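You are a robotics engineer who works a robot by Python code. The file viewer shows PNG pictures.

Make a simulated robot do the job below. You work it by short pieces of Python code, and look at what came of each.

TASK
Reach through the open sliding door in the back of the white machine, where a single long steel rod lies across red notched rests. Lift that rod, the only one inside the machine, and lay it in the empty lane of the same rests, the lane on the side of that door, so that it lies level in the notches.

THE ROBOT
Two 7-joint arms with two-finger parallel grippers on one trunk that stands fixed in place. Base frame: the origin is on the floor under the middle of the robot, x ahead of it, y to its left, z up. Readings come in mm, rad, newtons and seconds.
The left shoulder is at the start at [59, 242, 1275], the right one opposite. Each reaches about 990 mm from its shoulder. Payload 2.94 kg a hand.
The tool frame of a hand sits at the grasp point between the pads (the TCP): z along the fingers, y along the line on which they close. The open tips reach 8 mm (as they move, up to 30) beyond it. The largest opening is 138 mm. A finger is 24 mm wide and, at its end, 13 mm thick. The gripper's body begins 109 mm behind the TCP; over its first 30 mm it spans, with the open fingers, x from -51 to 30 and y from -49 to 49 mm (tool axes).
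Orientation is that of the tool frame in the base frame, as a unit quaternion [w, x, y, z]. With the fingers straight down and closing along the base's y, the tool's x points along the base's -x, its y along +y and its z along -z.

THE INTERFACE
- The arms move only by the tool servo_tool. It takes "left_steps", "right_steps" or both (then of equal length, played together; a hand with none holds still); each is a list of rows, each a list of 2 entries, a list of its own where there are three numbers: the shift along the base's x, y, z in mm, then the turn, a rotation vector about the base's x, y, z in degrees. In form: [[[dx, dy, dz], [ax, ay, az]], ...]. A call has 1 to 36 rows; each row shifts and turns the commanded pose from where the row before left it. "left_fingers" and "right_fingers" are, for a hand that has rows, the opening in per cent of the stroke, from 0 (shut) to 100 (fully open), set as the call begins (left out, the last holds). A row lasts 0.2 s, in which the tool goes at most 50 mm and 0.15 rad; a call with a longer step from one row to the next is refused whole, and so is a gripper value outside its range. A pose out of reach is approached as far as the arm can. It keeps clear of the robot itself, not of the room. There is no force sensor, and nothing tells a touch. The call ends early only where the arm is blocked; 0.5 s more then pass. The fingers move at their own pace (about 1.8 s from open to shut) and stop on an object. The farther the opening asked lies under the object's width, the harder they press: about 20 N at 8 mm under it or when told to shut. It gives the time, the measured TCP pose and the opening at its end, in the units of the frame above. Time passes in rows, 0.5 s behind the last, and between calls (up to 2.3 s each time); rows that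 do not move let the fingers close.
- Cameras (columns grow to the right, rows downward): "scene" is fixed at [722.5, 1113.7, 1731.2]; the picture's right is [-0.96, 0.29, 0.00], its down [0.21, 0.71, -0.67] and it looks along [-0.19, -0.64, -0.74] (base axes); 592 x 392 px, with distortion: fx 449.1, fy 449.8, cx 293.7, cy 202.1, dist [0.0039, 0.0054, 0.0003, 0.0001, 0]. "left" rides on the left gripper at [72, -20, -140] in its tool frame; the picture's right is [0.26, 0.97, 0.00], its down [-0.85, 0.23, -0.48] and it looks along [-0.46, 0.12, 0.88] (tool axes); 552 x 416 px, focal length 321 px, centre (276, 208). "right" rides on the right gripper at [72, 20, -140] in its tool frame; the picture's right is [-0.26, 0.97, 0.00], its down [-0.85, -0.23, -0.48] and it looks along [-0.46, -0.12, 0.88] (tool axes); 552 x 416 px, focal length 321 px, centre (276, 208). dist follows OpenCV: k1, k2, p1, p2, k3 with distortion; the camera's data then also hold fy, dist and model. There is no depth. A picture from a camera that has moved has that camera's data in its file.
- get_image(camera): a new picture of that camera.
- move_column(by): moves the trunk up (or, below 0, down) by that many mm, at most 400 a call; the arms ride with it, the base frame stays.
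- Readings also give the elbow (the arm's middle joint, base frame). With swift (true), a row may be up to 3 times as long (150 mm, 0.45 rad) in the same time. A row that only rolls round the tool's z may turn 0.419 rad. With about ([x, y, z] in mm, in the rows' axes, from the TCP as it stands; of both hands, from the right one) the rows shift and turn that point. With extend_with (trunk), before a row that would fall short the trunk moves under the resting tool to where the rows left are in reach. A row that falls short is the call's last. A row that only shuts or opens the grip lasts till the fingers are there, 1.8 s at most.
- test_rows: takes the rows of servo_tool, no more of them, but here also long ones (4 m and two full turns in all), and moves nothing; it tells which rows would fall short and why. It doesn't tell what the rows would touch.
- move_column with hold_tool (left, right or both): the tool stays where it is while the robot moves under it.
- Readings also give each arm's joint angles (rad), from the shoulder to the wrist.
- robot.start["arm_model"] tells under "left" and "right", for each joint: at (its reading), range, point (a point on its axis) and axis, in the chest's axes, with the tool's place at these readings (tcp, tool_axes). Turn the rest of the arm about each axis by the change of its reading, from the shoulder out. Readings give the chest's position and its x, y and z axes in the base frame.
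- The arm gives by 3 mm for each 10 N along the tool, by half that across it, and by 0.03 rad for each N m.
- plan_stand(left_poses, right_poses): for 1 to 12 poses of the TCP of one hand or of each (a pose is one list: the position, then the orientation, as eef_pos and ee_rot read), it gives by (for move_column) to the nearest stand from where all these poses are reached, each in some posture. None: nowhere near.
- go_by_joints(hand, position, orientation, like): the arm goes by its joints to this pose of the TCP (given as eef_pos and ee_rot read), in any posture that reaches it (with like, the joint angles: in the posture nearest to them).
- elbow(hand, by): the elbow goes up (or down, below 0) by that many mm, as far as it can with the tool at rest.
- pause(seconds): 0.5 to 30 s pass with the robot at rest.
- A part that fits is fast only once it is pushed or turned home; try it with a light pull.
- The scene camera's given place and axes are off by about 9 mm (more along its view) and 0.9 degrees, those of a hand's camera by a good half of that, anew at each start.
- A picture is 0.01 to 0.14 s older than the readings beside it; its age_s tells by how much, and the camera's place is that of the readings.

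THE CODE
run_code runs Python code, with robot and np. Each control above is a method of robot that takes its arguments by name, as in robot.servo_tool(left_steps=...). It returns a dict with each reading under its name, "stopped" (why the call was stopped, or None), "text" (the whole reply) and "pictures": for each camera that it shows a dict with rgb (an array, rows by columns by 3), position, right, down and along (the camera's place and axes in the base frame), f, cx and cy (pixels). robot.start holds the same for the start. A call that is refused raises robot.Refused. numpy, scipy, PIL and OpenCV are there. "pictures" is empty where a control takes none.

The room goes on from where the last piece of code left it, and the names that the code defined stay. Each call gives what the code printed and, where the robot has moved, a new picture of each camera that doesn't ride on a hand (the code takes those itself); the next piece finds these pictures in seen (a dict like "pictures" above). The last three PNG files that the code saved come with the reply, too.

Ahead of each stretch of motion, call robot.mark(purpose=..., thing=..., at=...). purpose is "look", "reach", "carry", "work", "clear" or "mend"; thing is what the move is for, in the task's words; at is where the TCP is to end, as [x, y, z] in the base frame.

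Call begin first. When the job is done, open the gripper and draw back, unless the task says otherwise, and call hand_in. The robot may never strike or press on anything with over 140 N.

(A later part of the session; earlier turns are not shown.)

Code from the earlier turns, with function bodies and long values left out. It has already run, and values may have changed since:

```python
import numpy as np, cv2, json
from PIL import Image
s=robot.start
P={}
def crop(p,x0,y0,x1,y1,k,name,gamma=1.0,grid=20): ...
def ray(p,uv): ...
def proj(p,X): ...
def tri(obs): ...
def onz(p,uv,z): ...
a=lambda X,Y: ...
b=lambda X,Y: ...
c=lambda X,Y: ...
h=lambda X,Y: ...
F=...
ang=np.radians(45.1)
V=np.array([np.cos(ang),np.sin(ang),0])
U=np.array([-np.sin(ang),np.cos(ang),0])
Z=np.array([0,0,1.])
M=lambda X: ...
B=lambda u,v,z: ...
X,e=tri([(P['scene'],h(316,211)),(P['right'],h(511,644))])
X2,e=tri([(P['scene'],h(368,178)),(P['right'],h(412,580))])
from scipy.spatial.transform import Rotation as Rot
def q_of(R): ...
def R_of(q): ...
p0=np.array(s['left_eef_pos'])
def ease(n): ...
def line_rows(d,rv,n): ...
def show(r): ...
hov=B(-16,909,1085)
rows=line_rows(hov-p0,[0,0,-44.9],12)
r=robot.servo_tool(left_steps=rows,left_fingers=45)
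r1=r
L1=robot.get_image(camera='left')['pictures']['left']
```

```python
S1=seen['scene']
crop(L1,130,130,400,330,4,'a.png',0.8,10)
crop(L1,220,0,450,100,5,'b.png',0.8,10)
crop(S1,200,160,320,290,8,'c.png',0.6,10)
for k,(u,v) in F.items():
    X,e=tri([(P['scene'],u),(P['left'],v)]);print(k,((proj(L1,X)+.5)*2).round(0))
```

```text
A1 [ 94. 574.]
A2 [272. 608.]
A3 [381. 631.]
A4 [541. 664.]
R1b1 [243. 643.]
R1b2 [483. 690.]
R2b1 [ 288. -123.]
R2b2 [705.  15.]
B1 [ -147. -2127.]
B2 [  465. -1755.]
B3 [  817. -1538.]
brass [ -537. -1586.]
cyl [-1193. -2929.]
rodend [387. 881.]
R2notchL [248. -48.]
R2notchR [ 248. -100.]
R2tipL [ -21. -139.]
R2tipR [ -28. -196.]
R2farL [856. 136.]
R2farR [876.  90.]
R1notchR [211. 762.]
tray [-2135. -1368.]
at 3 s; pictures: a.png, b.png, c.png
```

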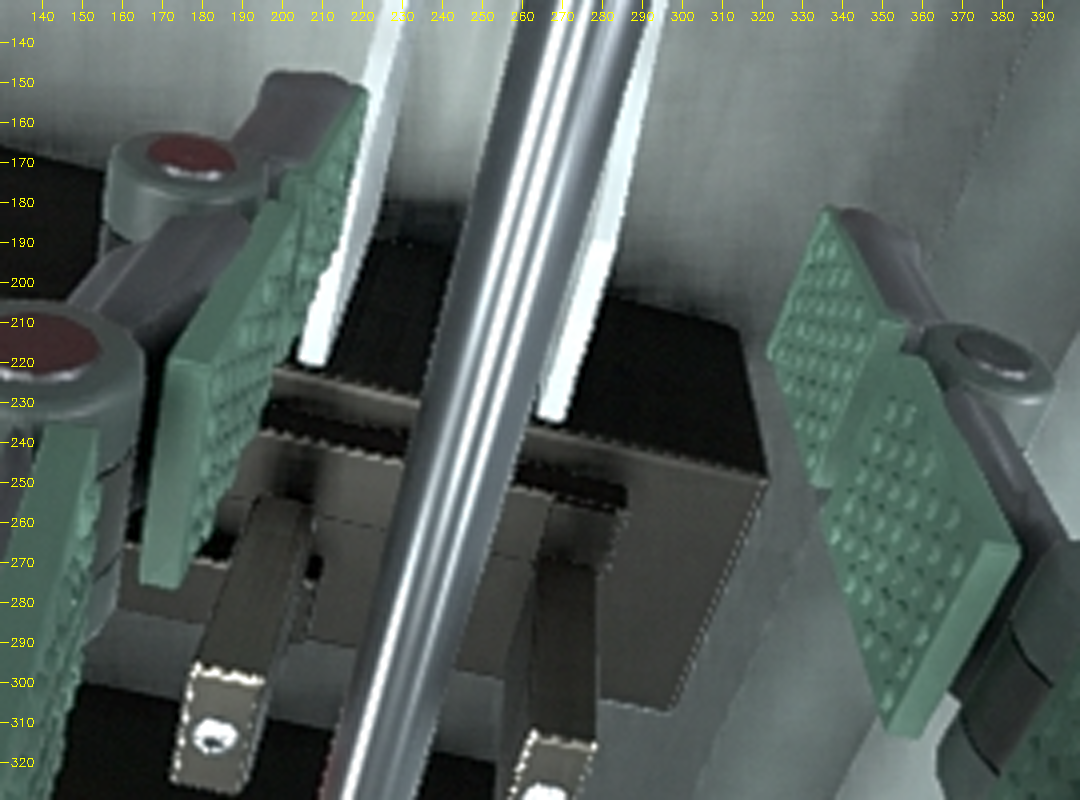

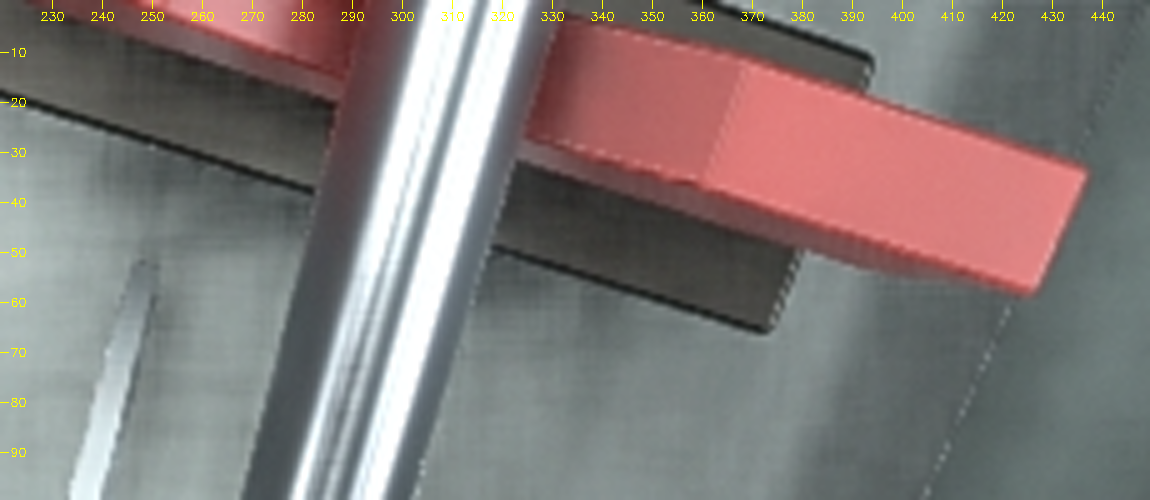

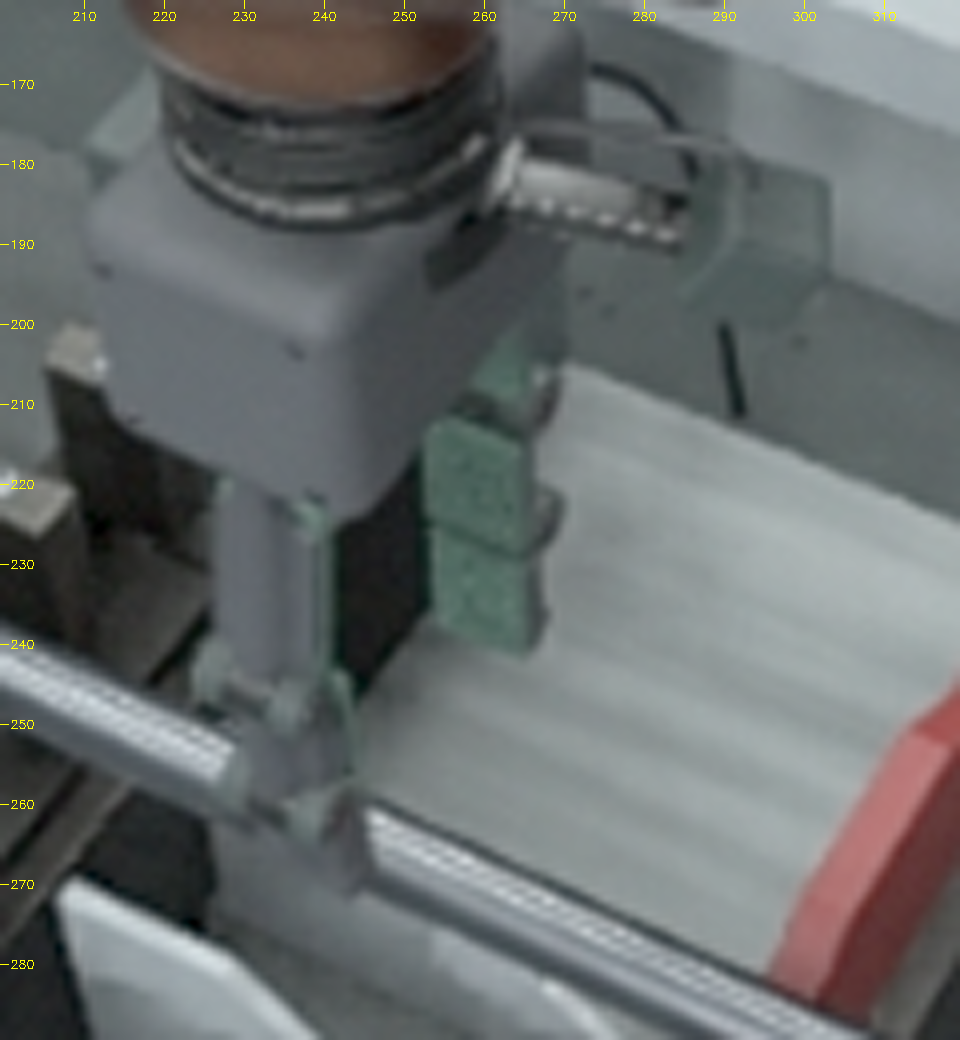

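```python
from scipy.optimize import least_squares
L0=P['left'];S0=P['scene']
a4=lambda X,Y:(X/4+130-.5,Y/4+130-.5)
b5=lambda X,Y:(X/5+220-.5,Y/5-.5)
c8=lambda X,Y:(X/8+200-.5,Y/8+160-.5)
poses={'L0':(np.array(s['left_eef_pos']),R_of(s['left_ee_rot'])),'L1':(np.array(r1['left_eef_pos']),R_of(r1['left_ee_rot']))}
cams={'S':S0,'L0':L0,'L1':L1}
pts={ # name: (u,v,z) parameter names
'A1':('uA','v1','zJ'),'A2':('uA','v2','zJ'),'A3':('uA','v3','zJ'),'A4':('uA','v4','zJ'),
'B1':('uB','v1','zJ'),'B2':('uB','v2','zJ'),'B3':('uB','v3','zJ'),'B4':('uB','v4','zJ'),
'R1b1':('uR1b','vb1','zb'),'R1b2':('uR1b','vb2','zb'),'R2b1':('uR2b','vb1','zb'),'R2b2':('uR2b','vb2','zb'),
'R2notchL':('uR2L','vn','zn'),'R2notchR':('uR2R','vn','zn'),'R2tipL':('uR2L','vt','zt'),'R2tipR':('uR2R','vt','zt'),
'R2farL':('uR2L','vf','zt'),'R2farR':('uR2R','vf','zt'),'R1notchR':('uR1R','vn','zn'),
'brass':('ubr','vbr','zbr'),'cyl':('ucy','vcy','zcy'),'rodend':('ue1','vr','zr'),'rodend2':('ue2','vr','zr'),
'Acorner':('uAc','vAc','zAc'),'Acorner2':('uAc','vAc2','zAc'),'scr1':('us1','vs','zs'),'scr2':('us2','vs','zs')}
obs=[]
for k,(u,v) in F.items():
    if k in pts and k!='rodend': obs+= [(k,'S',u,0.5),(k,'L0',v,0.5)]
obs+=[('B4','S',b(653,717),.5),('rodend','S',(99.9,196.7),.5),('rodend','L0',(74.3,400.3),1.),('rodend2','S',(470.8,370.7),.5),
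('A1','L1',h(68,570),.5),('A3','L1',a4(215,737),.5),('A4','L1',h(532,660),.5),('R1b2','L1',h(478,688),.7),
('R2farL','L1',b5(1033,296),.5),('R2farR','L1',b5(1088,171),.5),
('Acorner','S',a(953,345),.8),('Acorner','L0',c(419,283),.8),('Acorner','L1',h(69,368),.8),
('Acorner2','S',a(590,822),.8),('Acorner2','L1',a4(766,479),.8),
('scr1','S',h(245,653),.6),('scr1','L1',h(973,720),.6),('scr2','S',h(273,668),.6),('scr2','L1',h(1014,673),.6)]
# pad tip corners: (pose, sx, sy, half opening, ztip name, cam, uv, sigma)
pad=[('L1',1,-1,31,'zt62','L1',a4(366,90),1),('L1',1,1,31,'zt62','L1',a4(829,208),1),('L1',-1,1,31,'zt62','L1',a4(768,355),1),
('L0',1,-1,69,'zt138','L0',h(264,292),1),('L0',-1,-1,69,'zt138','L0',h(262,385),1),('L0',1,1,69,'zt138','L0',h(830,433),1),('L0',-1,1,69,'zt138','L0',h(788,507),1),
('L1',1,-1,31,'zt62','S',c8(527,655),.8),('L1',-1,-1,31,'zt62','S',c8(436,622),.8)]
# rod silhouette points
rod=[('L1',a4(512,0),-1),('L1',a4(470,200),-1),('L1',a4(420,400),-1),('L1',a4(328,780),-1),('L1',b5(313,200),-1),('L1',b5(243,490),-1),
('L1',b5(555,20),1),('L1',b5(487,260),1),('L1',b5(415,490),1),('L1',a4(518,470),1),('L1',a4(420,790),1)]
init=dict(ang=45.1,uA=-176,uB=250,v1=751,v2=824,v3=873,v4=946,zJ=1020,uR1b=-342,uR2b=90,vb1=772,vb2=943,zb=908,uR2L=61,uR2R=74,vn=788,zn=982,vt=727,zt=1005,vf=984,uR1R=-355,ubr=228,vbr=665,zbr=990,ucy=250,vcy=665,zcy=1023,ue1=-426,ue2=392,vr=909,zr=998,uAc=-140,vAc=700,vAc2=1000,zAc=950,us1=-100,us2=-80,vs=1200,zs=1000,zt62=25,zt138=8,pw=11,rr=10,gap=0)
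for i in range(6): init[f's{i}']=0;init[f'l{i}']=0
def adj(p,dt,dr):
    Rc=np.array([p['right'],p['down'],p['along']],float).T
    Rn=Rc@Rot.from_rotvec(np.radians(dr)).as_matrix()
    q=dict(p);q['position']=np.array(p['position'])+Rc@dt;q['right'],q['down'],q['along']=Rn.T;return q
def mk(d,p,kind):
    return adj(p,np.array([d[f'{kind}{i}'] for i in range(3)]),np.array([d[f'{kind}{i}'] for i in range(3,6)]))
def res(x,verbose=False):
    d=dict(zip(init,x));an=np.radians(d['ang'])
    Vv=np.array([np.cos(an),np.sin(an),0]);Uu=np.array([-np.sin(an),np.cos(an),0])
    C={k:mk(d,p,'s' if k[0]=='S' else 'l') for k,p in cams.items()}
    out=[]
    for k,cn,uv,sg in obs:
        u,v,z=[d[n] for n in pts[k]];e=proj(C[cn],u*Uu+v*Vv+z*Z)-uv
        if verbose and abs(e).max()>0.8: print(k,cn,e.round(1))
        out+=list(e/sg)
    for pn,sx,sy,ho,zn,cn,uv,sg in pad:
        p,R=poses[pn];e=proj(C[cn],p+R@np.array([sx*d['pw'],sy*(ho+d['gap']),d[zn]]))-uv
        if verbose: print('pad',pn,cn,e.round(1))
        out+=list(e/sg)
    for cn,uv,sd in rod:
        o,dd=ray(C[cn],uv);n=np.cross(dd,Uu);n/=np.linalg.norm(n)
        if n@Vv<0:n=-n
        e=(o-(d['vr']*Vv+d['zr']*Z))@n-sd*d['rr']
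        if verbose: print('rod',cn,round(e,2))
        out.append(e/0.5)
    out+=[d[f's{i}']/[5,5,9][i] for i in range(3)]+[d[f's{i}']/0.6 for i in range(3,6)]
    out+=[d[f'l{i}']/[3,3,5][i] for i in range(3)]+[d[f'l{i}']/0.35 for i in range(3,6)]
    out+=[d['gap']/1.0,(d['zt138']-8)/1.5]
    return np.array(out)
def fit(verbose=True):
    sol=least_squares(res,np.array(list(init.values()),float),loss='soft_l1',f_scale=2)
    D=dict(zip(init,sol.x));sd=np.sqrt(np.diag(np.linalg.pinv(sol.jac.T@sol.jac)))
    res(sol.x,verbose)
    print(sol.cost,{k:(round(float(v),2),round(float(e),1)) for (k,v),e in zip(D.items(),sd)})
    return D
D=fit()
an=np.radians(D['ang']);Vv=np.array([np.cos(an),np.sin(an),0]);Uu=np.array([-np.sin(an),np.cos(an),0])
mid=(D['ue1']+D['ue2'])/2*Uu+D['vr']*Vv+D['zr']*Z
print('mid',mid,M(mid),'len',D['ue2']-D['ue1'],'lane',D['vr']-D['vn'])
```

```text
rodend L0 [ 2.1 -0.2]
Acorner S [1.2 1.9]
Acorner L0 [-1.   0.6]
pad L1 L1 [-0.2  0.1]
pad L1 L1 [-0.3 -0.3]
pad L1 L1 [0.5 0.1]
pad L0 L0 [1.2 0.5]
pad L0 L0 [-0.5  0.5]
pad L0 L0 [-0.1 -0.6]
pad L0 L0 [ 0.5 -0.2]
pad L1 S [0.1 0.3]
pad L1 S [ 0.5 -0.4]
rod L1 -1.36
rod L1 -0.03
rod L1 -0.02
rod L1 0.7
rod L1 0.02
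rod L1 0.34
rod L1 -0.51
rod L1 -0.05
rod L1 -0.4
rod L1 0.68
rod L1 0.4
31.686926910014893 {'ang': (44.92, 0.1), 'uA': (-166.64, 1.4), 'uB': (255.56, 1.4), 'v1': (748.62, 0.5), 'v2': (821.35, 0.6), 'v3': (869.73, 0.4), 'v4': (942.4, 0.5), 'zJ': (1022.42, 1.7), 'uR1b': (-329.57, 1.9), 'uR2b': (97.64, 1.4), 'vb1': (769.97, 0.7), 'vb2': (940.54, 0.7), 'zb': (912.25, 2.0), 'uR2L': (68.59, 1.4), 'uR2R': (81.74, 1.4), 'vn': (785.27, 0.6), 'zn': (986.46, 1.9), 'vt': (724.64, 0.6), 'zt': (1007.53, 1.8), 'vf': (981.1, 0.5), 'uR1R': (-344.49, 2.0), 'ubr': (234.36, 1.4), 'vbr': (664.39, 0.6), 'zbr': (994.37, 2.3), 'ucy': (255.97, 1.4), 'vcy': (664.33, 0.6), 'zcy': (1026.95, 2.2), 'ue1': (-414.22, 2.4), 'ue2': (403.08, 1.7), 'vr': (906.12, 0.3), 'zr': (1001.47, 2.2), 'uAc': (-122.97, 1.6), 'vAc': (702.7, 1.0), 'vAc2': (988.86, 0.9), 'zAc': (943.68, 2.2), 'us1': (-130.75, 1.7), 'us2': (-101.01, 1.6), 'vs': (1127.27, 0.8), 'zs': (1041.28, 1.9), 'zt62': (23.88, 1.7), 'zt138': (7.53, 1.4), 'pw': (12.02, 0.2), 'rr': (11.19, 0.2), 'gap': (0.59, 0.5), 's0': (1.38, 2.7), 'l0': (1.51, 0.3), 's1': (1.27, 2.6), 'l1': (-1.25, 0.8), 's2': (-3.69, 2.2), 'l2': (4.53, 1.7), 's3': (0.16, 0.2), 'l3': (-0.07, 0.1), 's4': (0.38, 0.2), 'l4': (0.02, 0.1), 's5': (0.04, 0.1), 'l5': (0.19, 0.1)}
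mid [ 645.57822245  635.86257342 1001.47122721] [  -8.45145989  906.10210595 1001.47122721] len 817.3013813630794 lane 120.85441501251842
at 3 s; pictures: none, as the robot has not moved
```

```python
C1=mk(D,L1,'l');p,R=poses['L1']
def on_tool_y(C,pose,uv,y):
    p,R=pose;o,d=ray(C,uv);o=R.T@(o-p);d=R.T@d;return o+d*(y-o[1])/d[1]
def on_tool_x(C,pose,uv,x):
    p,R=pose;o,d=ray(C,uv);o=R.T@(o-p);d=R.T@d;return o+d*(x-o[0])/d[0]
for uv in [(829,208),(768,355),(879,322),(813,486),(893,355),(981,543),(888,735),(820,515)]:
    print(uv,on_tool_y(C1,poses['L1'],a4(*uv),31.6).round(1),on_tool_x(C1,poses['L1'],a4(*uv),12).round(1))
CS=mk(D,S0,'s')
for uv in [(527,655),(526,555),(523,437),(436,622),(431,524),(428,424)]:
    print(uv,on_tool_y(CS,poses['L1'],c8(*uv),-31.6).round(1))
crop(L1,300,160,420,330,6,'a.png',0.9,10)
```

```text
(829, 208) [12.1 31.6 23.3] [12.  31.7 23.6]
(768, 355) [-12.5  31.6  24.8] [ 12.   17.  -21.8]
(879, 322) [12.6 31.6 -9.2] [12.  32.1 -7.8]
(813, 486) [ -9.7  31.6 -10.6] [ 12.   18.3 -43.8]
(893, 355) [ 12.7  31.6 -16.5] [ 12.   32.2 -15.2]
(981, 543) [ 13.8  31.6 -49.6] [ 12.   33.2 -46.8]
(888, 735) [ -8.1  31.6 -50.7] [ 12.  19. -72.]
(820, 515) [ -9.8  31.6 -16. ] [ 12.   18.2 -47.9]
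(527, 655) [ 11.8 -31.6  23.2]
(526, 555) [ 13.6 -31.6 -15.2]
(523, 437) [ 15.1 -31.6 -57. ]
(436, 622) [-13.2 -31.6  25.9]
(431, 524) [-11.6 -31.6 -11.7]
(428, 424) [ -9.6 -31.6 -47.8]
at 3 s; pictures: a.png
```

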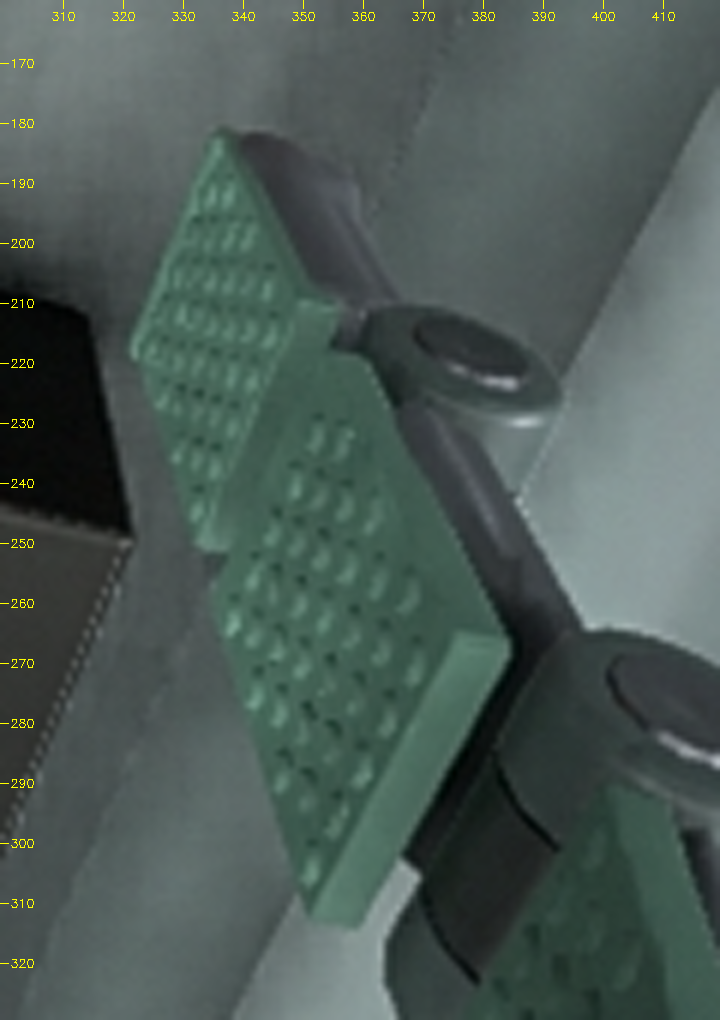

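```python
g=B(-8.5,906.1,1007.5)
robot.mark(purpose='reach',thing='steel rod',at=[float(x) for x in g])
r=robot.servo_tool(left_steps=line_rows(g-np.array(r1['left_eef_pos']),[0,0,0],6))
show(r); r2=r
L2=robot.get_image(camera='left')['pictures']['left']
crop(L2,0,0,552,416,2,'a.png',0.8,50)
C2=mk(D,L2,'l')
for k in ['A1','A2','A3','A4','R1b2','Acorner','Acorner2','scr1','scr2']:
    u,v,z=[D[n] for n in pts[k]];print(k,((proj(C2,u*Uu+v*Vv+z*Z)+.5)*2).round(0))
S2=robot.get_image(camera='scene')['pictures']['scene']
crop(S2,200,190,320,320,8,'c.png',0.6,10)
```

```text
stopped None t 5.2 uvz [  -9.6  904.9 1007.4] w 62.0
 tool x [ 1.0e+00 -2.2e-03  3.0e-04] y [ 0.0022  1.     -0.0045] z [ 3.0e-04 -4.5e-03 -1.0e+00]
 joints [1.545, 0.527, 1.885, 0.93, 1.571, 1.567, 1.204] elbow [ -42.  547. 1266.] chest [17.6, 0.1, 1250.1]
A1 [-92. 770.]
A2 [159. 808.]
A3 [314. 831.]
A4 [530. 864.]
R1b2 [467. 808.]
Acorner [-62. 475.]
Acorner2 [668. 624.]
scr1 [1109.  952.]
scr2 [1175.  907.]
at 5 s; pictures: scene, a.png, c.png
```

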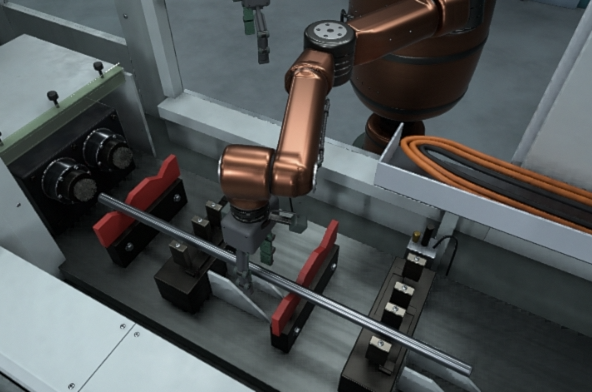

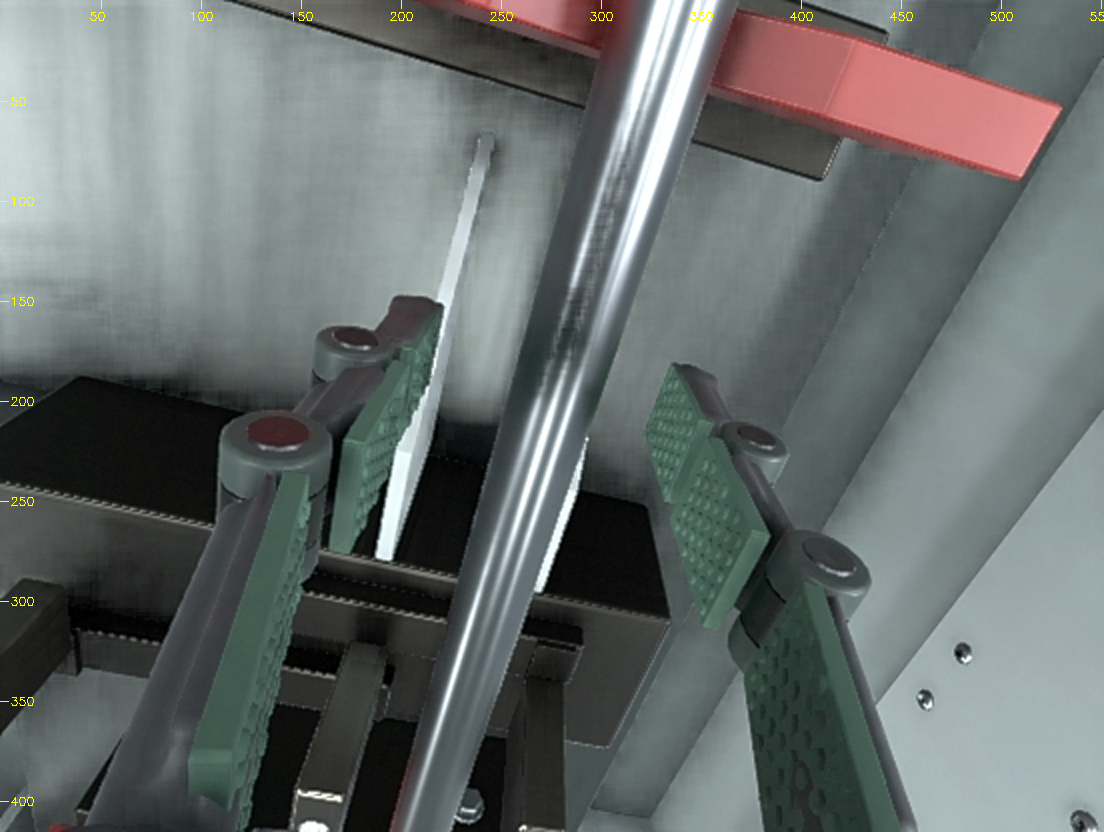

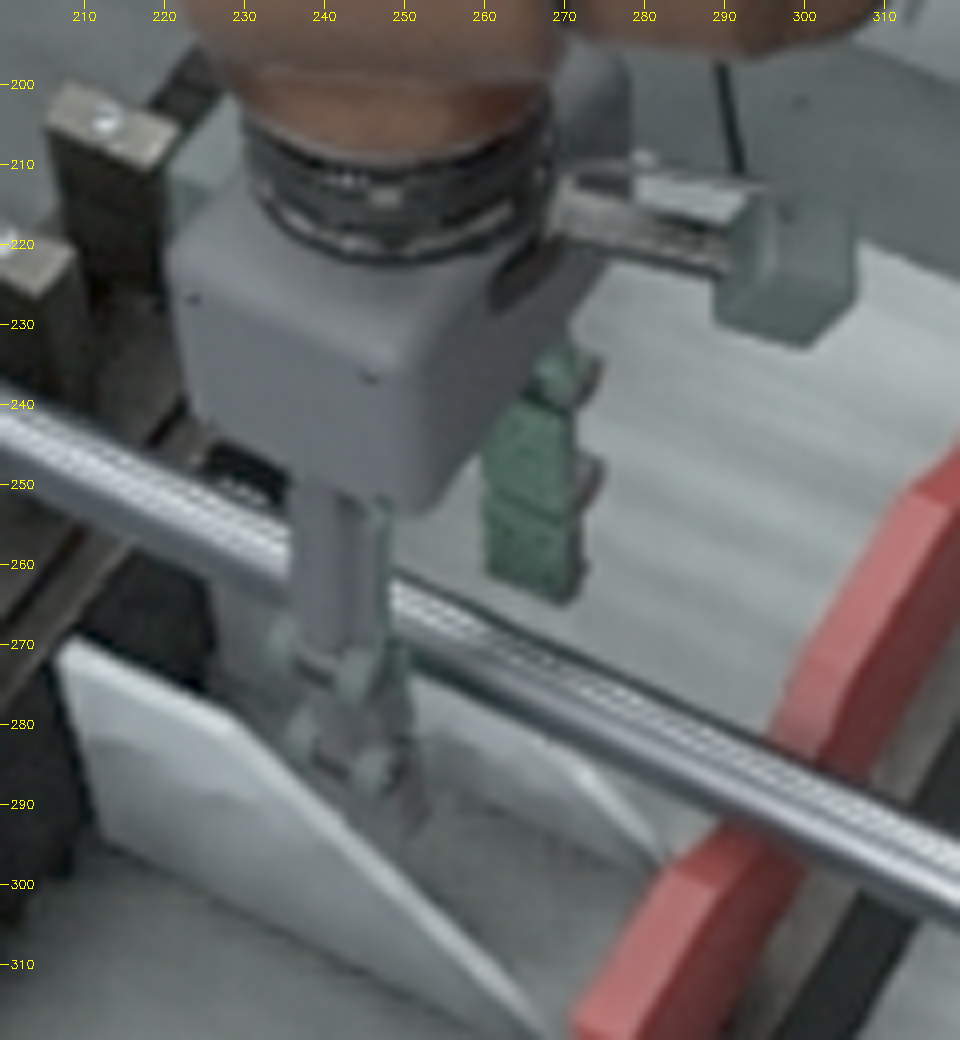

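```python
poses['L2']=(np.array(r2['left_eef_pos']),R_of(r2['left_ee_rot']));cams['L2']=L2
obs+=[('R2farL','L2',h(1020,180),.5),('R2farR','L2',h(1062,106),.5),('Acorner2','L2',h(669,620),.8),('R1b2','L2',h(468,805),1.)]
c9=lambda X,Y:(X/8+200-.5,Y/8+190-.5)
pad+=[('L2',1,-1,31,'zt62','S',c9(566,606),.8),('L2',-1,-1,31,'zt62','S',c9(486,574),.8)]
rod+=[('L2',h(586,100),-1),('L2',h(533,300),-1),('L2',h(480,490),-1),('L2',h(418,730),-1),('L2',h(706,100),1),('L2',h(634,300),1),('L2',h(505,680),1)]
D=fit()
an=np.radians(D['ang']);Vv=np.array([np.cos(an),np.sin(an),0]);Uu=np.array([-np.sin(an),np.cos(an),0])
mid=(D['ue1']+D['ue2'])/2*Uu+D['vr']*Vv+D['zr']*Z
print('mid',mid,M(mid),'len',D['ue2']-D['ue1'],'lane',D['vr']-D['vn'])
p,R=poses['L2'];print('in tool',R.T@(mid-p))
```

```text
R2notchR L0 [ 0.1 -0.8]
rodend L0 [2.2 0.1]
R2farL L1 [ 0.6 -2.7]
R2farR L1 [ 0.5 -1.9]
Acorner S [1. 2.]
Acorner L0 [-1.1  0.4]
R2farR L2 [-0.5  1.6]
Acorner2 L2 [-0.3  1.1]
R1b2 L2 [-0.5  1.1]
pad L1 L1 [0.2 0.1]
pad L1 L1 [-0.4 -0.3]
pad L1 L1 [ 0.4 -0. ]
pad L0 L0 [1.2 0.3]
pad L0 L0 [-0.5  0.2]
pad L0 L0 [ 0.1 -0.4]
pad L0 L0 [ 0.7 -0.1]
pad L1 S [-0.2  0.3]
pad L1 S [ 0.2 -0.3]
pad L2 S [0.8 0. ]
pad L2 S [ 0.4 -0.7]
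rod L1 -1.25
rod L1 0.06
rod L1 0.04
rod L1 0.7
rod L1 0.15
rod L1 0.46
rod L1 -0.34
rod L1 0.11
rod L1 -0.26
rod L1 0.73
rod L1 0.4
rod L2 -0.05
rod L2 0.06
rod L2 -0.48
rod L2 0.11
rod L2 -0.0
rod L2 -0.54
rod L2 0.11
54.44668107853009 {'ang': (45.03, 0.1), 'uA': (-167.7, 1.3), 'uB': (254.06, 1.3), 'v1': (748.89, 0.4), 'v2': (821.32, 0.6), 'v3': (869.66, 0.4), 'v4': (942.1, 0.5), 'zJ': (1022.26, 1.7), 'uR1b': (-330.16, 1.7), 'uR2b': (96.37, 1.3), 'vb1': (769.99, 0.7), 'vb2': (940.36, 0.7), 'zb': (911.8, 1.9), 'uR2L': (67.56, 1.3), 'uR2R': (80.71, 1.3), 'vn': (785.2, 0.6), 'zn': (986.34, 1.9), 'vt': (724.68, 0.6), 'zt': (1007.91, 1.8), 'vf': (980.65, 0.5), 'uR1R': (-344.69, 1.9), 'ubr': (232.96, 1.3), 'vbr': (664.71, 0.6), 'zbr': (994.42, 2.3), 'ucy': (254.49, 1.3), 'vcy': (664.67, 0.6), 'zcy': (1027.02, 2.2), 'ue1': (-414.69, 2.3), 'ue2': (401.57, 1.6), 'vr': (906.01, 0.3), 'zr': (1001.04, 2.1), 'uAc': (-124.4, 1.5), 'vAc': (702.66, 0.9), 'vAc2': (988.85, 0.7), 'zAc': (942.6, 2.1), 'us1': (-132.39, 1.6), 'us2': (-102.72, 1.5), 'vs': (1126.62, 0.8), 'zs': (1041.11, 1.8), 'zt62': (23.88, 1.7), 'zt138': (7.53, 1.4), 'pw': (11.93, 0.2), 'rr': (11.17, 0.2), 'gap': (0.36, 0.5), 's0': (2.06, 2.7), 'l0': (1.23, 0.3), 's1': (0.13, 2.6), 'l1': (-1.08, 0.7), 's2': (-2.63, 2.1), 'l2': (5.17, 1.7), 's3': (0.08, 0.2), 'l3': (-0.01, 0.1), 's4': (0.36, 0.2), 'l4': (0.09, 0.1), 's5': (-0.03, 0.1), 'l5': (0.13, 0.1)}
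mid [ 644.96639399  636.32865817 1001.03750252] [  -7.68908144  906.00038003 1001.03750252] len 816.2639967857402 lane 120.81033938408996
in tool [1.87594464 1.16368754 6.35798381]
at 5 s; pictures: none, as the robot has not moved
```

```python
robot.mark(purpose='reach',thing='steel rod',at=[float(x) for x in B(-7.9,906,1007.4)])
d=1.7*U+1.0*V
z0=[[0,0,0],[0,0,0]]
r=robot.servo_tool(left_steps=[[list(map(float,d)),[0,0,0]]]+[z0]*4,left_fingers=0)
show(r); r3=r
L3=robot.get_image(camera='left')['pictures']['left']
crop(L3,0,0,552,416,2,'a.png',0.8,50)
if 16<r['left_gripper_width']<25:
    robot.mark(purpose='carry',thing='steel rod',at=[float(x) for x in B(-7.9,785.2,1007.4)])
    r=robot.servo_tool(left_steps=line_rows([0,0,25],[0,0,0],5))
    show(r); r4=r
    L4=robot.get_image(camera='left')['pictures']['left']
    crop(L4,0,0,552,416,2,'b.png',0.8,50)
    S4=robot.get_image(camera='scene')['pictures']['scene']
    crop(S4,60,130,500,392,3,'c.png',0.7,20)
```

```text
stopped None t 6.5 uvz [  -6.7  905.3 1007.6] w 21.0
 tool x [1.0e+00 4.0e-04 1.8e-03] y [-4.e-04  1.e+00 -8.e-04] z [ 1.8e-03 -8.0e-04 -1.0e+00]
 joints [1.543, 0.525, 1.885, 0.939, 1.571, 1.564, 1.196] elbow [ -48.  542. 1267.] chest [17.4, -0.0, 1250.1]
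stopped None t 7.9 uvz [  -7.   905.7 1024.1] w 21.3
 tool x [1.0e+00 4.0e-04 1.4e-03] y [-4.0e-04  1.0e+00 -7.1e-03] z [ 0.0014 -0.0071 -1.    ]
 joints [1.566, 0.538, 1.869, 0.93, 1.555, 1.59, 1.199] elbow [ -45.  551. 1278.] chest [17.7, 2.4, 1249.7]
at 8 s; pictures: scene, a.png, b.png, c.png
```

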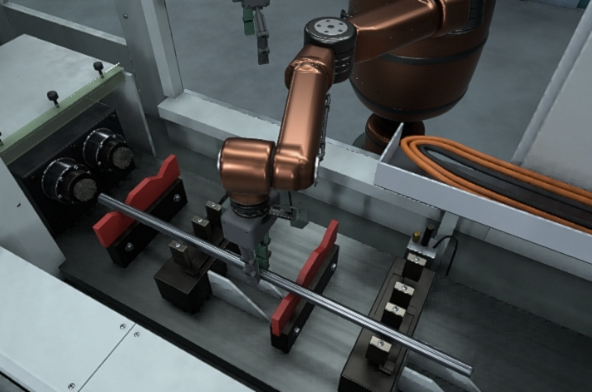

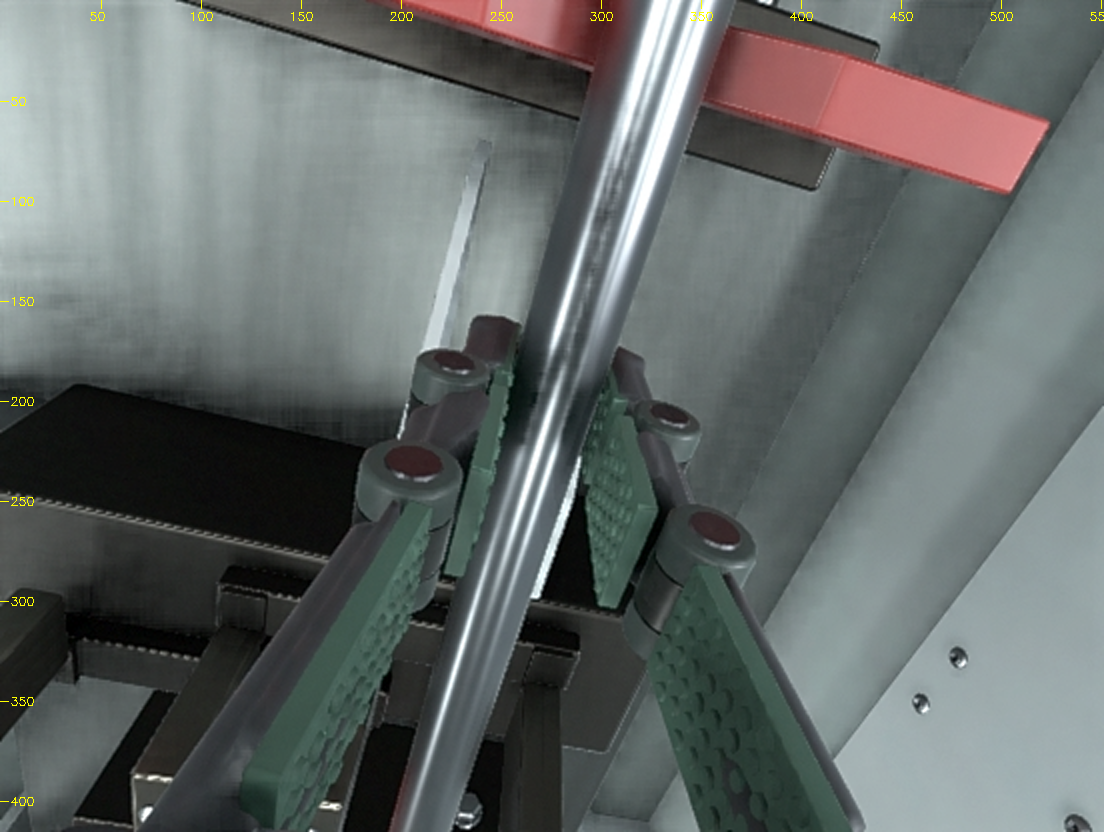

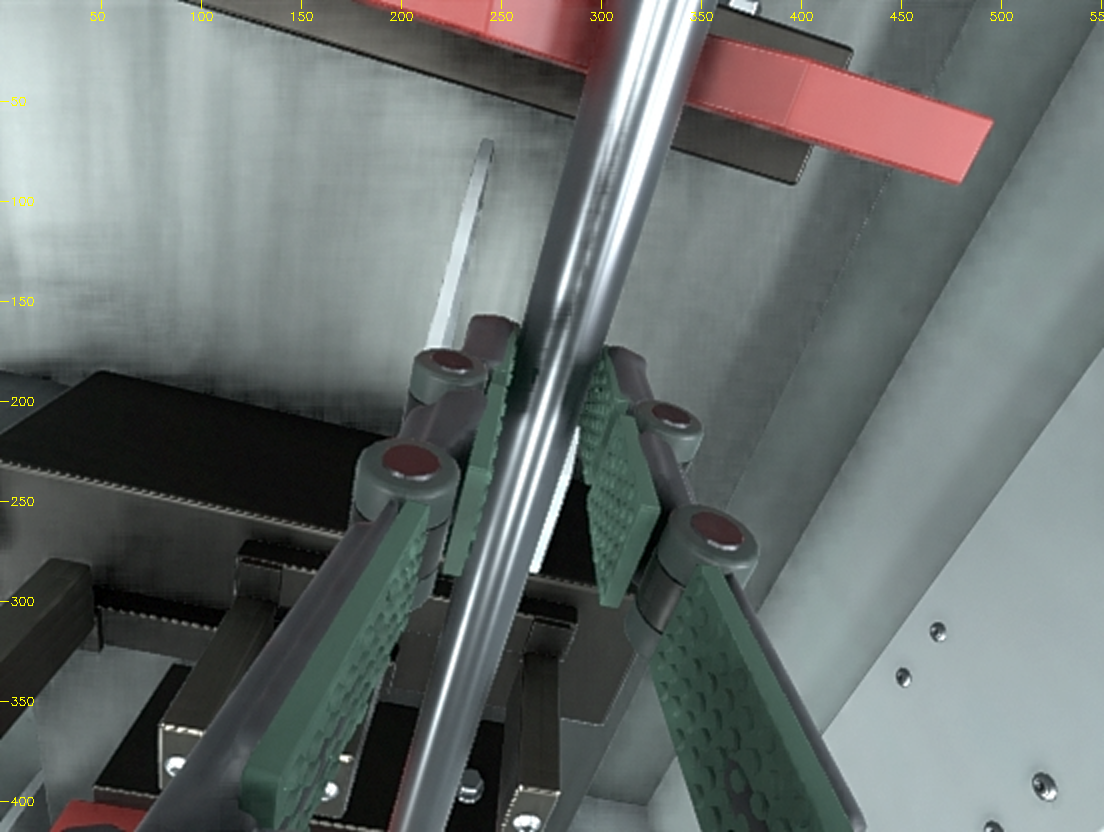

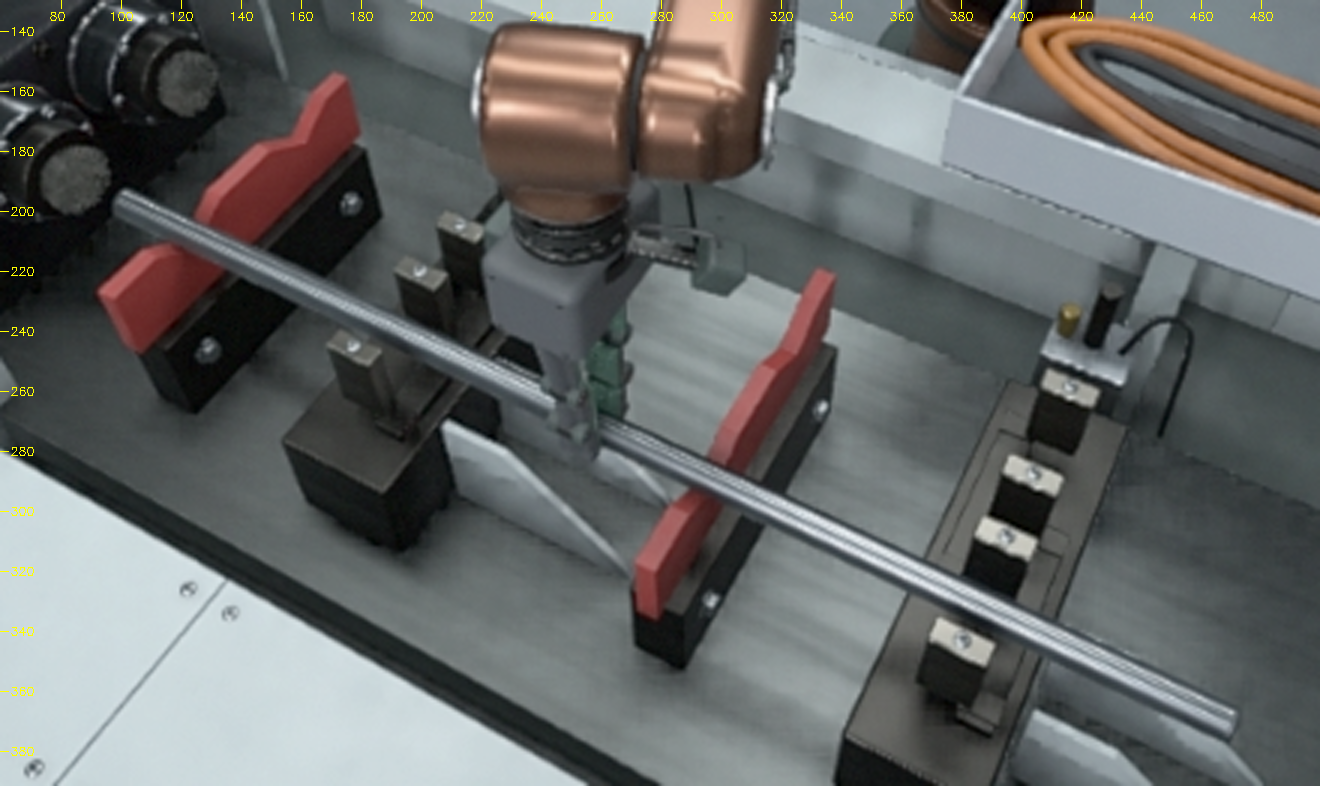

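```python
S5=robot.get_image(camera='scene')['pictures']['scene']
rr=robot.get_image(camera='left');L5=rr['pictures']['left'];print(rr['text'])
def side(ps,box,k,name,g=0.7):
    x0,y0,x1,y1=box
    ims=[cv2.resize((((p['rgb'][y0:y1,x0:x1]/255.)**g)*255).astype(np.uint8),None,fx=k,fy=k,interpolation=cv2.INTER_CUBIC) for p in ps]
    return np.hstack(ims)
top=side([S2,S4,S5],(88,180,138,225),8,'');bot=side([S2,S4,S5],(435,342,485,387),8,'')
Image.fromarray(np.vstack([top,bot])).save('a.png')
Image.fromarray(side([L3,L4],(170,130,390,416),3,'')).save('b.png')
Image.fromarray(side([S2,S4],(225,230,315,310),7,'')).save('c.png')
```

```text
taken
at 8 s; pictures: a.png, b.png, c.png
```

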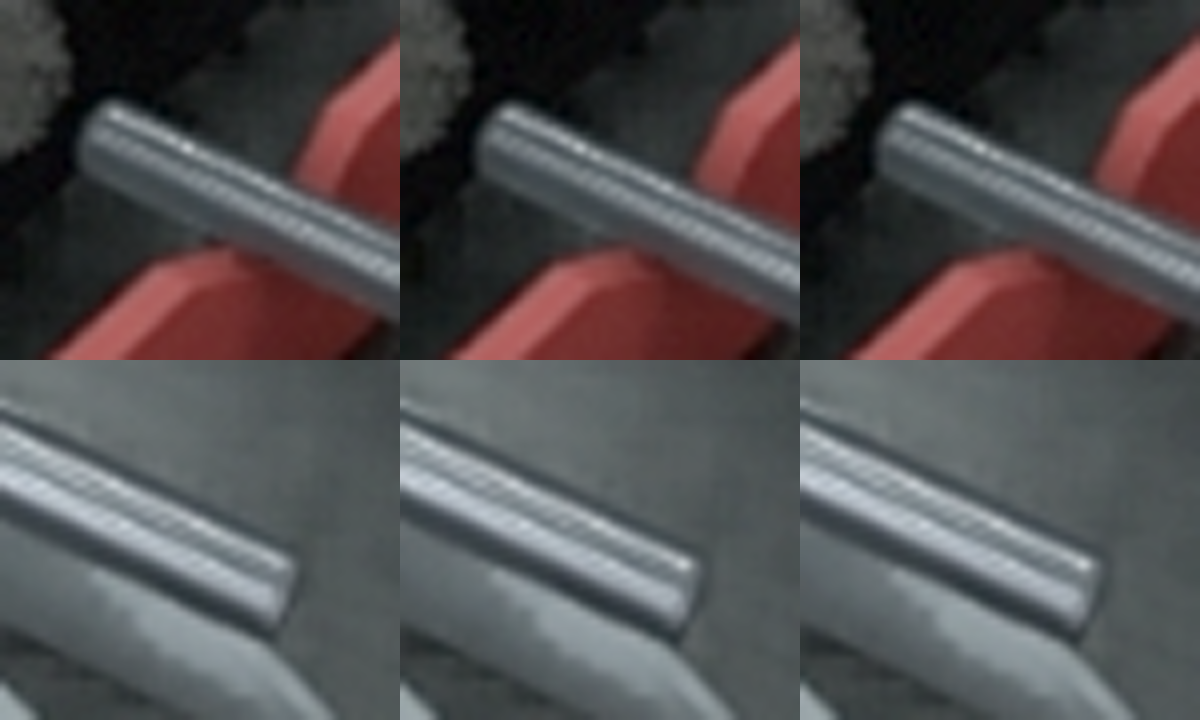

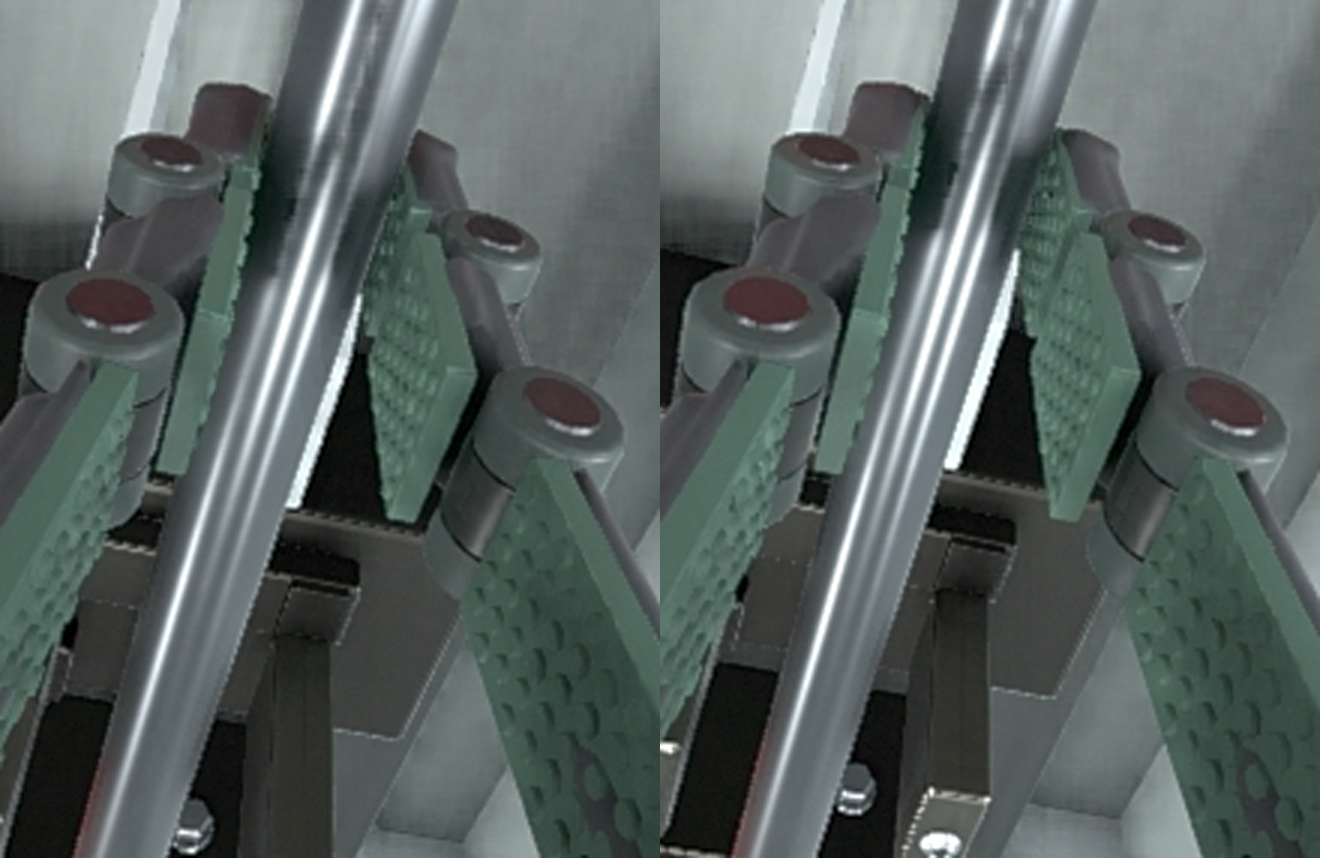

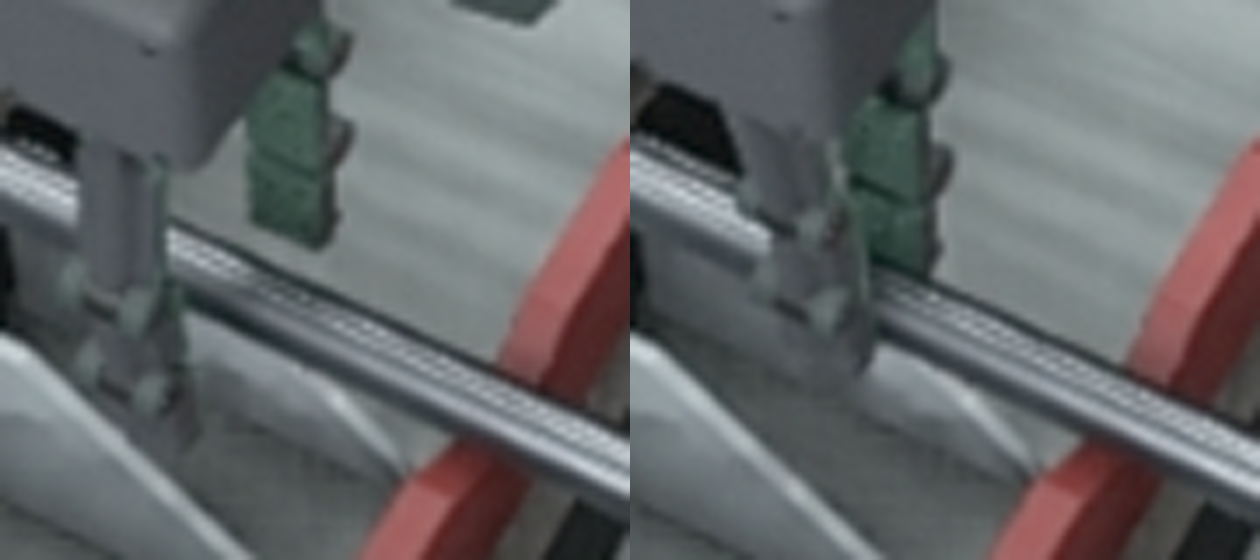

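```python
poses['L3']=(np.array(r3['left_eef_pos']),R_of(r3['left_ee_rot']));poses['L4']=(np.array(r4['left_eef_pos']),R_of(r4['left_ee_rot']))
C={k:mk(D,p,'l') for k,p in dict(L0=L0,L1=L1,L2=L2,L3=L3,L4=L4).items()};CS=mk(D,S0,'s')
bb=lambda X,Y:(X/3+170-.5,Y/3+130-.5)
print('finger at 21 mm (x=+12 plane)')
for n,uv in [('L tip',bb(272,97)),('L dist rear',bb(258,168)),('L mid rear',bb(228,313)),('L prox front',bb(138,372)),('L prox rear',h(277,790)),('R mid rear',bb(448,372)),('R prox front',bb(540,459)),('R prox far',h(850,825))]:
    print(n,on_tool_x(C['L3'],poses['L3'],uv,12).round(1))
for n,uv in [('L knuckle',bb(110,302)),('R knuckle',bb(560,402)),('L k2',bb(173,152)),('R k2',bb(492,230))]:
    print(n,on_tool_x(C['L3'],poses['L3'],uv,15).round(1))
print('at 62')
for n,uv in [('L prox front',h(310,477)),('L prox rear',h(228,765)),('R prox front',h(806,583))]:
    print(n,on_tool_x(C['L1'],poses['L1'],uv,12).round(1))
print('plates')
for n,o in [('near plate root',[(C['L0'],c(630,514)),(C['L1'],h(415,440)),(C['L2'],h(384,558))]),
 ('near plate knee',[(C['L0'],c(708,478)),(C['L2'],h(402,452)),(CS,b(105,425))]),
 ('near plate tip',[(C['L0'],c(860,315)),(C['L1'],h(498,105)),(C['L2'],h(487,135))]),
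 ('far plate root',[(C['L0'],c(693,584)),(C['L1'],h(537,469)),(CS,a(693,705))]),
 ('far plate knee',[(C['L0'],c(772,552)),(C['L1'],a4(606,243)),(CS,a(795,750))]),
 ('far plate tip',[(C['L0'],c(903,400)),(CS,a(1003,962))]),
 ('R2 base bottom',[(C['L0'],c(848,70)),(CS,b(432,340))])]:
    X,e=tri(o);print(n,M(X).round(1),np.round(e,1))
print(r3['chest axes'],r4['chest axes'])
```

```text
finger at 21 mm (x=+12 plane)
L tip [ 12.  -11.   24.3]
L dist rear [ 12.  -11.8  -5.6]
L mid rear [ 12.  -13.  -44.4]
L prox front [ 12.  -20.7 -57.8]
L prox rear [ 12.  -27.  -99.8]
R mid rear [ 12.   12.1 -46.2]
R prox front [ 12.   20.4 -57.9]
R prox far [ 12.   29.  -94.6]
L knuckle [ 15.  -25.  -51.6]
R knuckle [ 15.   22.9 -51.6]
L k2 [ 15.  -23.8 -13.7]
R k2 [ 15.   21.6 -13.7]
at 62
L prox front [ 12.  -38.6 -57.5]
L prox rear [ 12.  -31.9 -99.8]
R prox front [ 12.   39.2 -57.6]
plates
near plate root [-117.8  867.6  948.9] [0.8 0.4 1. ]
near plate knee [-38.9 871.3 949.2] [27.5 23.4 50.1]
near plate tip [ 30.  867.5 867.6] [4.2 1.8 2.4]
far plate root [-117.3  927.9  951.1] [0.6 0.9 0.5]
far plate knee [-66.3 927.3 953.2] [1.1 0.8 1. ]
far plate tip [ 24.3 930.7 869.5] [4.9 4.9]
R2 base bottom [ 91.6 737.7 860.7] [0.8 0.8]
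[[0.9989, 0.0001, -0.0465], [-0.0001, 1.0, -0.0004], [0.0465, 0.0004, 0.9989]] [[0.9989, 0.0, -0.0477], [-0.0001, 1.0, -0.0017], [0.0477, 0.0017, 0.9989]]
at 8 s; pictures: none, as the robot has not moved
```

```python
def onv(p,uv,v):
    o,d=ray(p,uv);return M(o+d*(v-o@V)/(d@V))
print('far plate, scene');
for uv in [(693,705),(795,750),(850,805),(900,855),(950,905),(1003,962)]: print(onv(CS,a(*uv),928).round(1))
print('far plate, L0')
for uv in [(693,584),(772,552),(820,497),(860,450),(903,400)]: print(onv(C['L0'],c(*uv),928).round(1))
print('near plate, L0')
for uv in [(630,514),(708,478),(760,422),(810,368),(860,315)]: print(onv(C['L0'],c(*uv),867.6).round(1))
im=[]
for cam,p in [(CS,S0),(C['L0'],L0)]:
    I=cv2.resize(p['rgb'],None,fx=4,fy=4,interpolation=cv2.INTER_CUBIC).copy()
    for v in (867.6,928):
        for u,z in [(-66,952),(-20,910),(26,868)]:
            x,y=(proj(cam,B(u,v,z))+.5)*4;cv2.circle(I,(int(x),int(y)),3,(255,0,255),-1)
    im.append(I)
Image.fromarray(np.hstack([im[0][1000:1400,780:1230],im[1][900:1300,800:1250]])).resize((1350,600)).save('a.png')
```

```text
far plate, scene
[-116.5  928.   952.3]
[-65.9 928.  956.2]
[-42.  928.  932.9]
[-19.8 928.  911.2]
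[  2.8 928.  889.1]
[ 27.1 928.  861.6]
far plate, L0
[-118.1  928.   950.3]
[-66.1 928.  951.5]
[-36.  928.  925.3]
[ -9.4 928.  901.3]
[ 20.8 928.  874.4]
near plate, L0
[-118.2  867.6  949.6]
[-68.4 867.6 949.2]
[-38.3 867.6 922.2]
[ -7.5 867.6 894.4]
[ 25.4 867.6 865.8]
at 8 s; pictures: a.png
```

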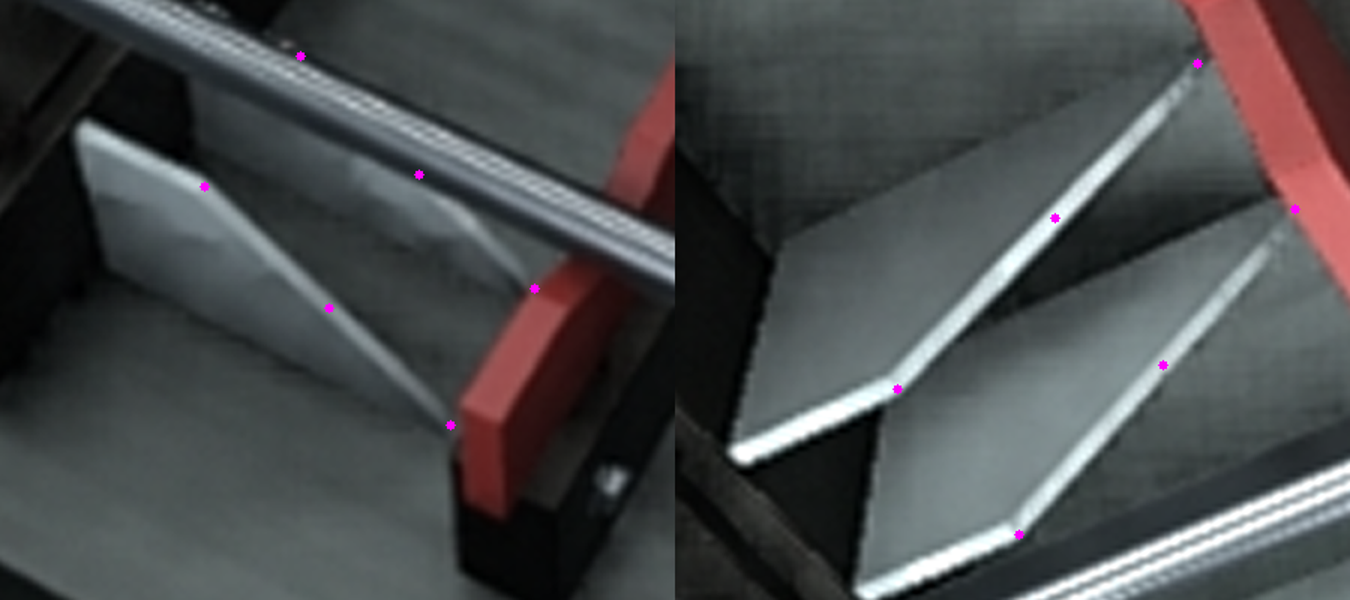

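```python
robot.mark(purpose='mend',thing='steel rod',at=[float(x) for x in B(-7.5,906,938)])
rows=line_rows(np.array([0,0,-83.])-0.5*U,[0,0,0],9)
print(robot.test_rows(left_steps=rows+[[[0,0,-12],[0,0,0]],[[0,0,75],[0,0,0]],[list(-121*V),[0,0,0]],[[0,0,-75],[0,0,0]]])['text'])
r=robot.servo_tool(left_steps=rows,left_fingers=24)
show(r); r6=r
L6=robot.get_image(camera='left')['pictures']['left']
crop(L6,0,0,552,416,2,'a.png',0.8,50)
S6=robot.get_image(camera='scene')['pictures']['scene']
crop(S6,200,210,320,340,8,'c.png',0.6,10)
```

```text
every row is in reach
stopped None t 10.0 uvz [ -9.4 905.2 949.7] w 32.8
 tool x [ 1.0e+00  4.0e-04 -1.8e-03] y [-4.e-04  1.e+00  8.e-04] z [-1.8e-03  8.0e-04 -1.0e+00]
 joints [1.464, 0.51, 1.93, 0.915, 1.618, 1.492, 1.208] elbow [ -41.  548. 1235.] chest [17.6, 0.1, 1250.7]
at 10 s; pictures: scene, a.png, c.png
```

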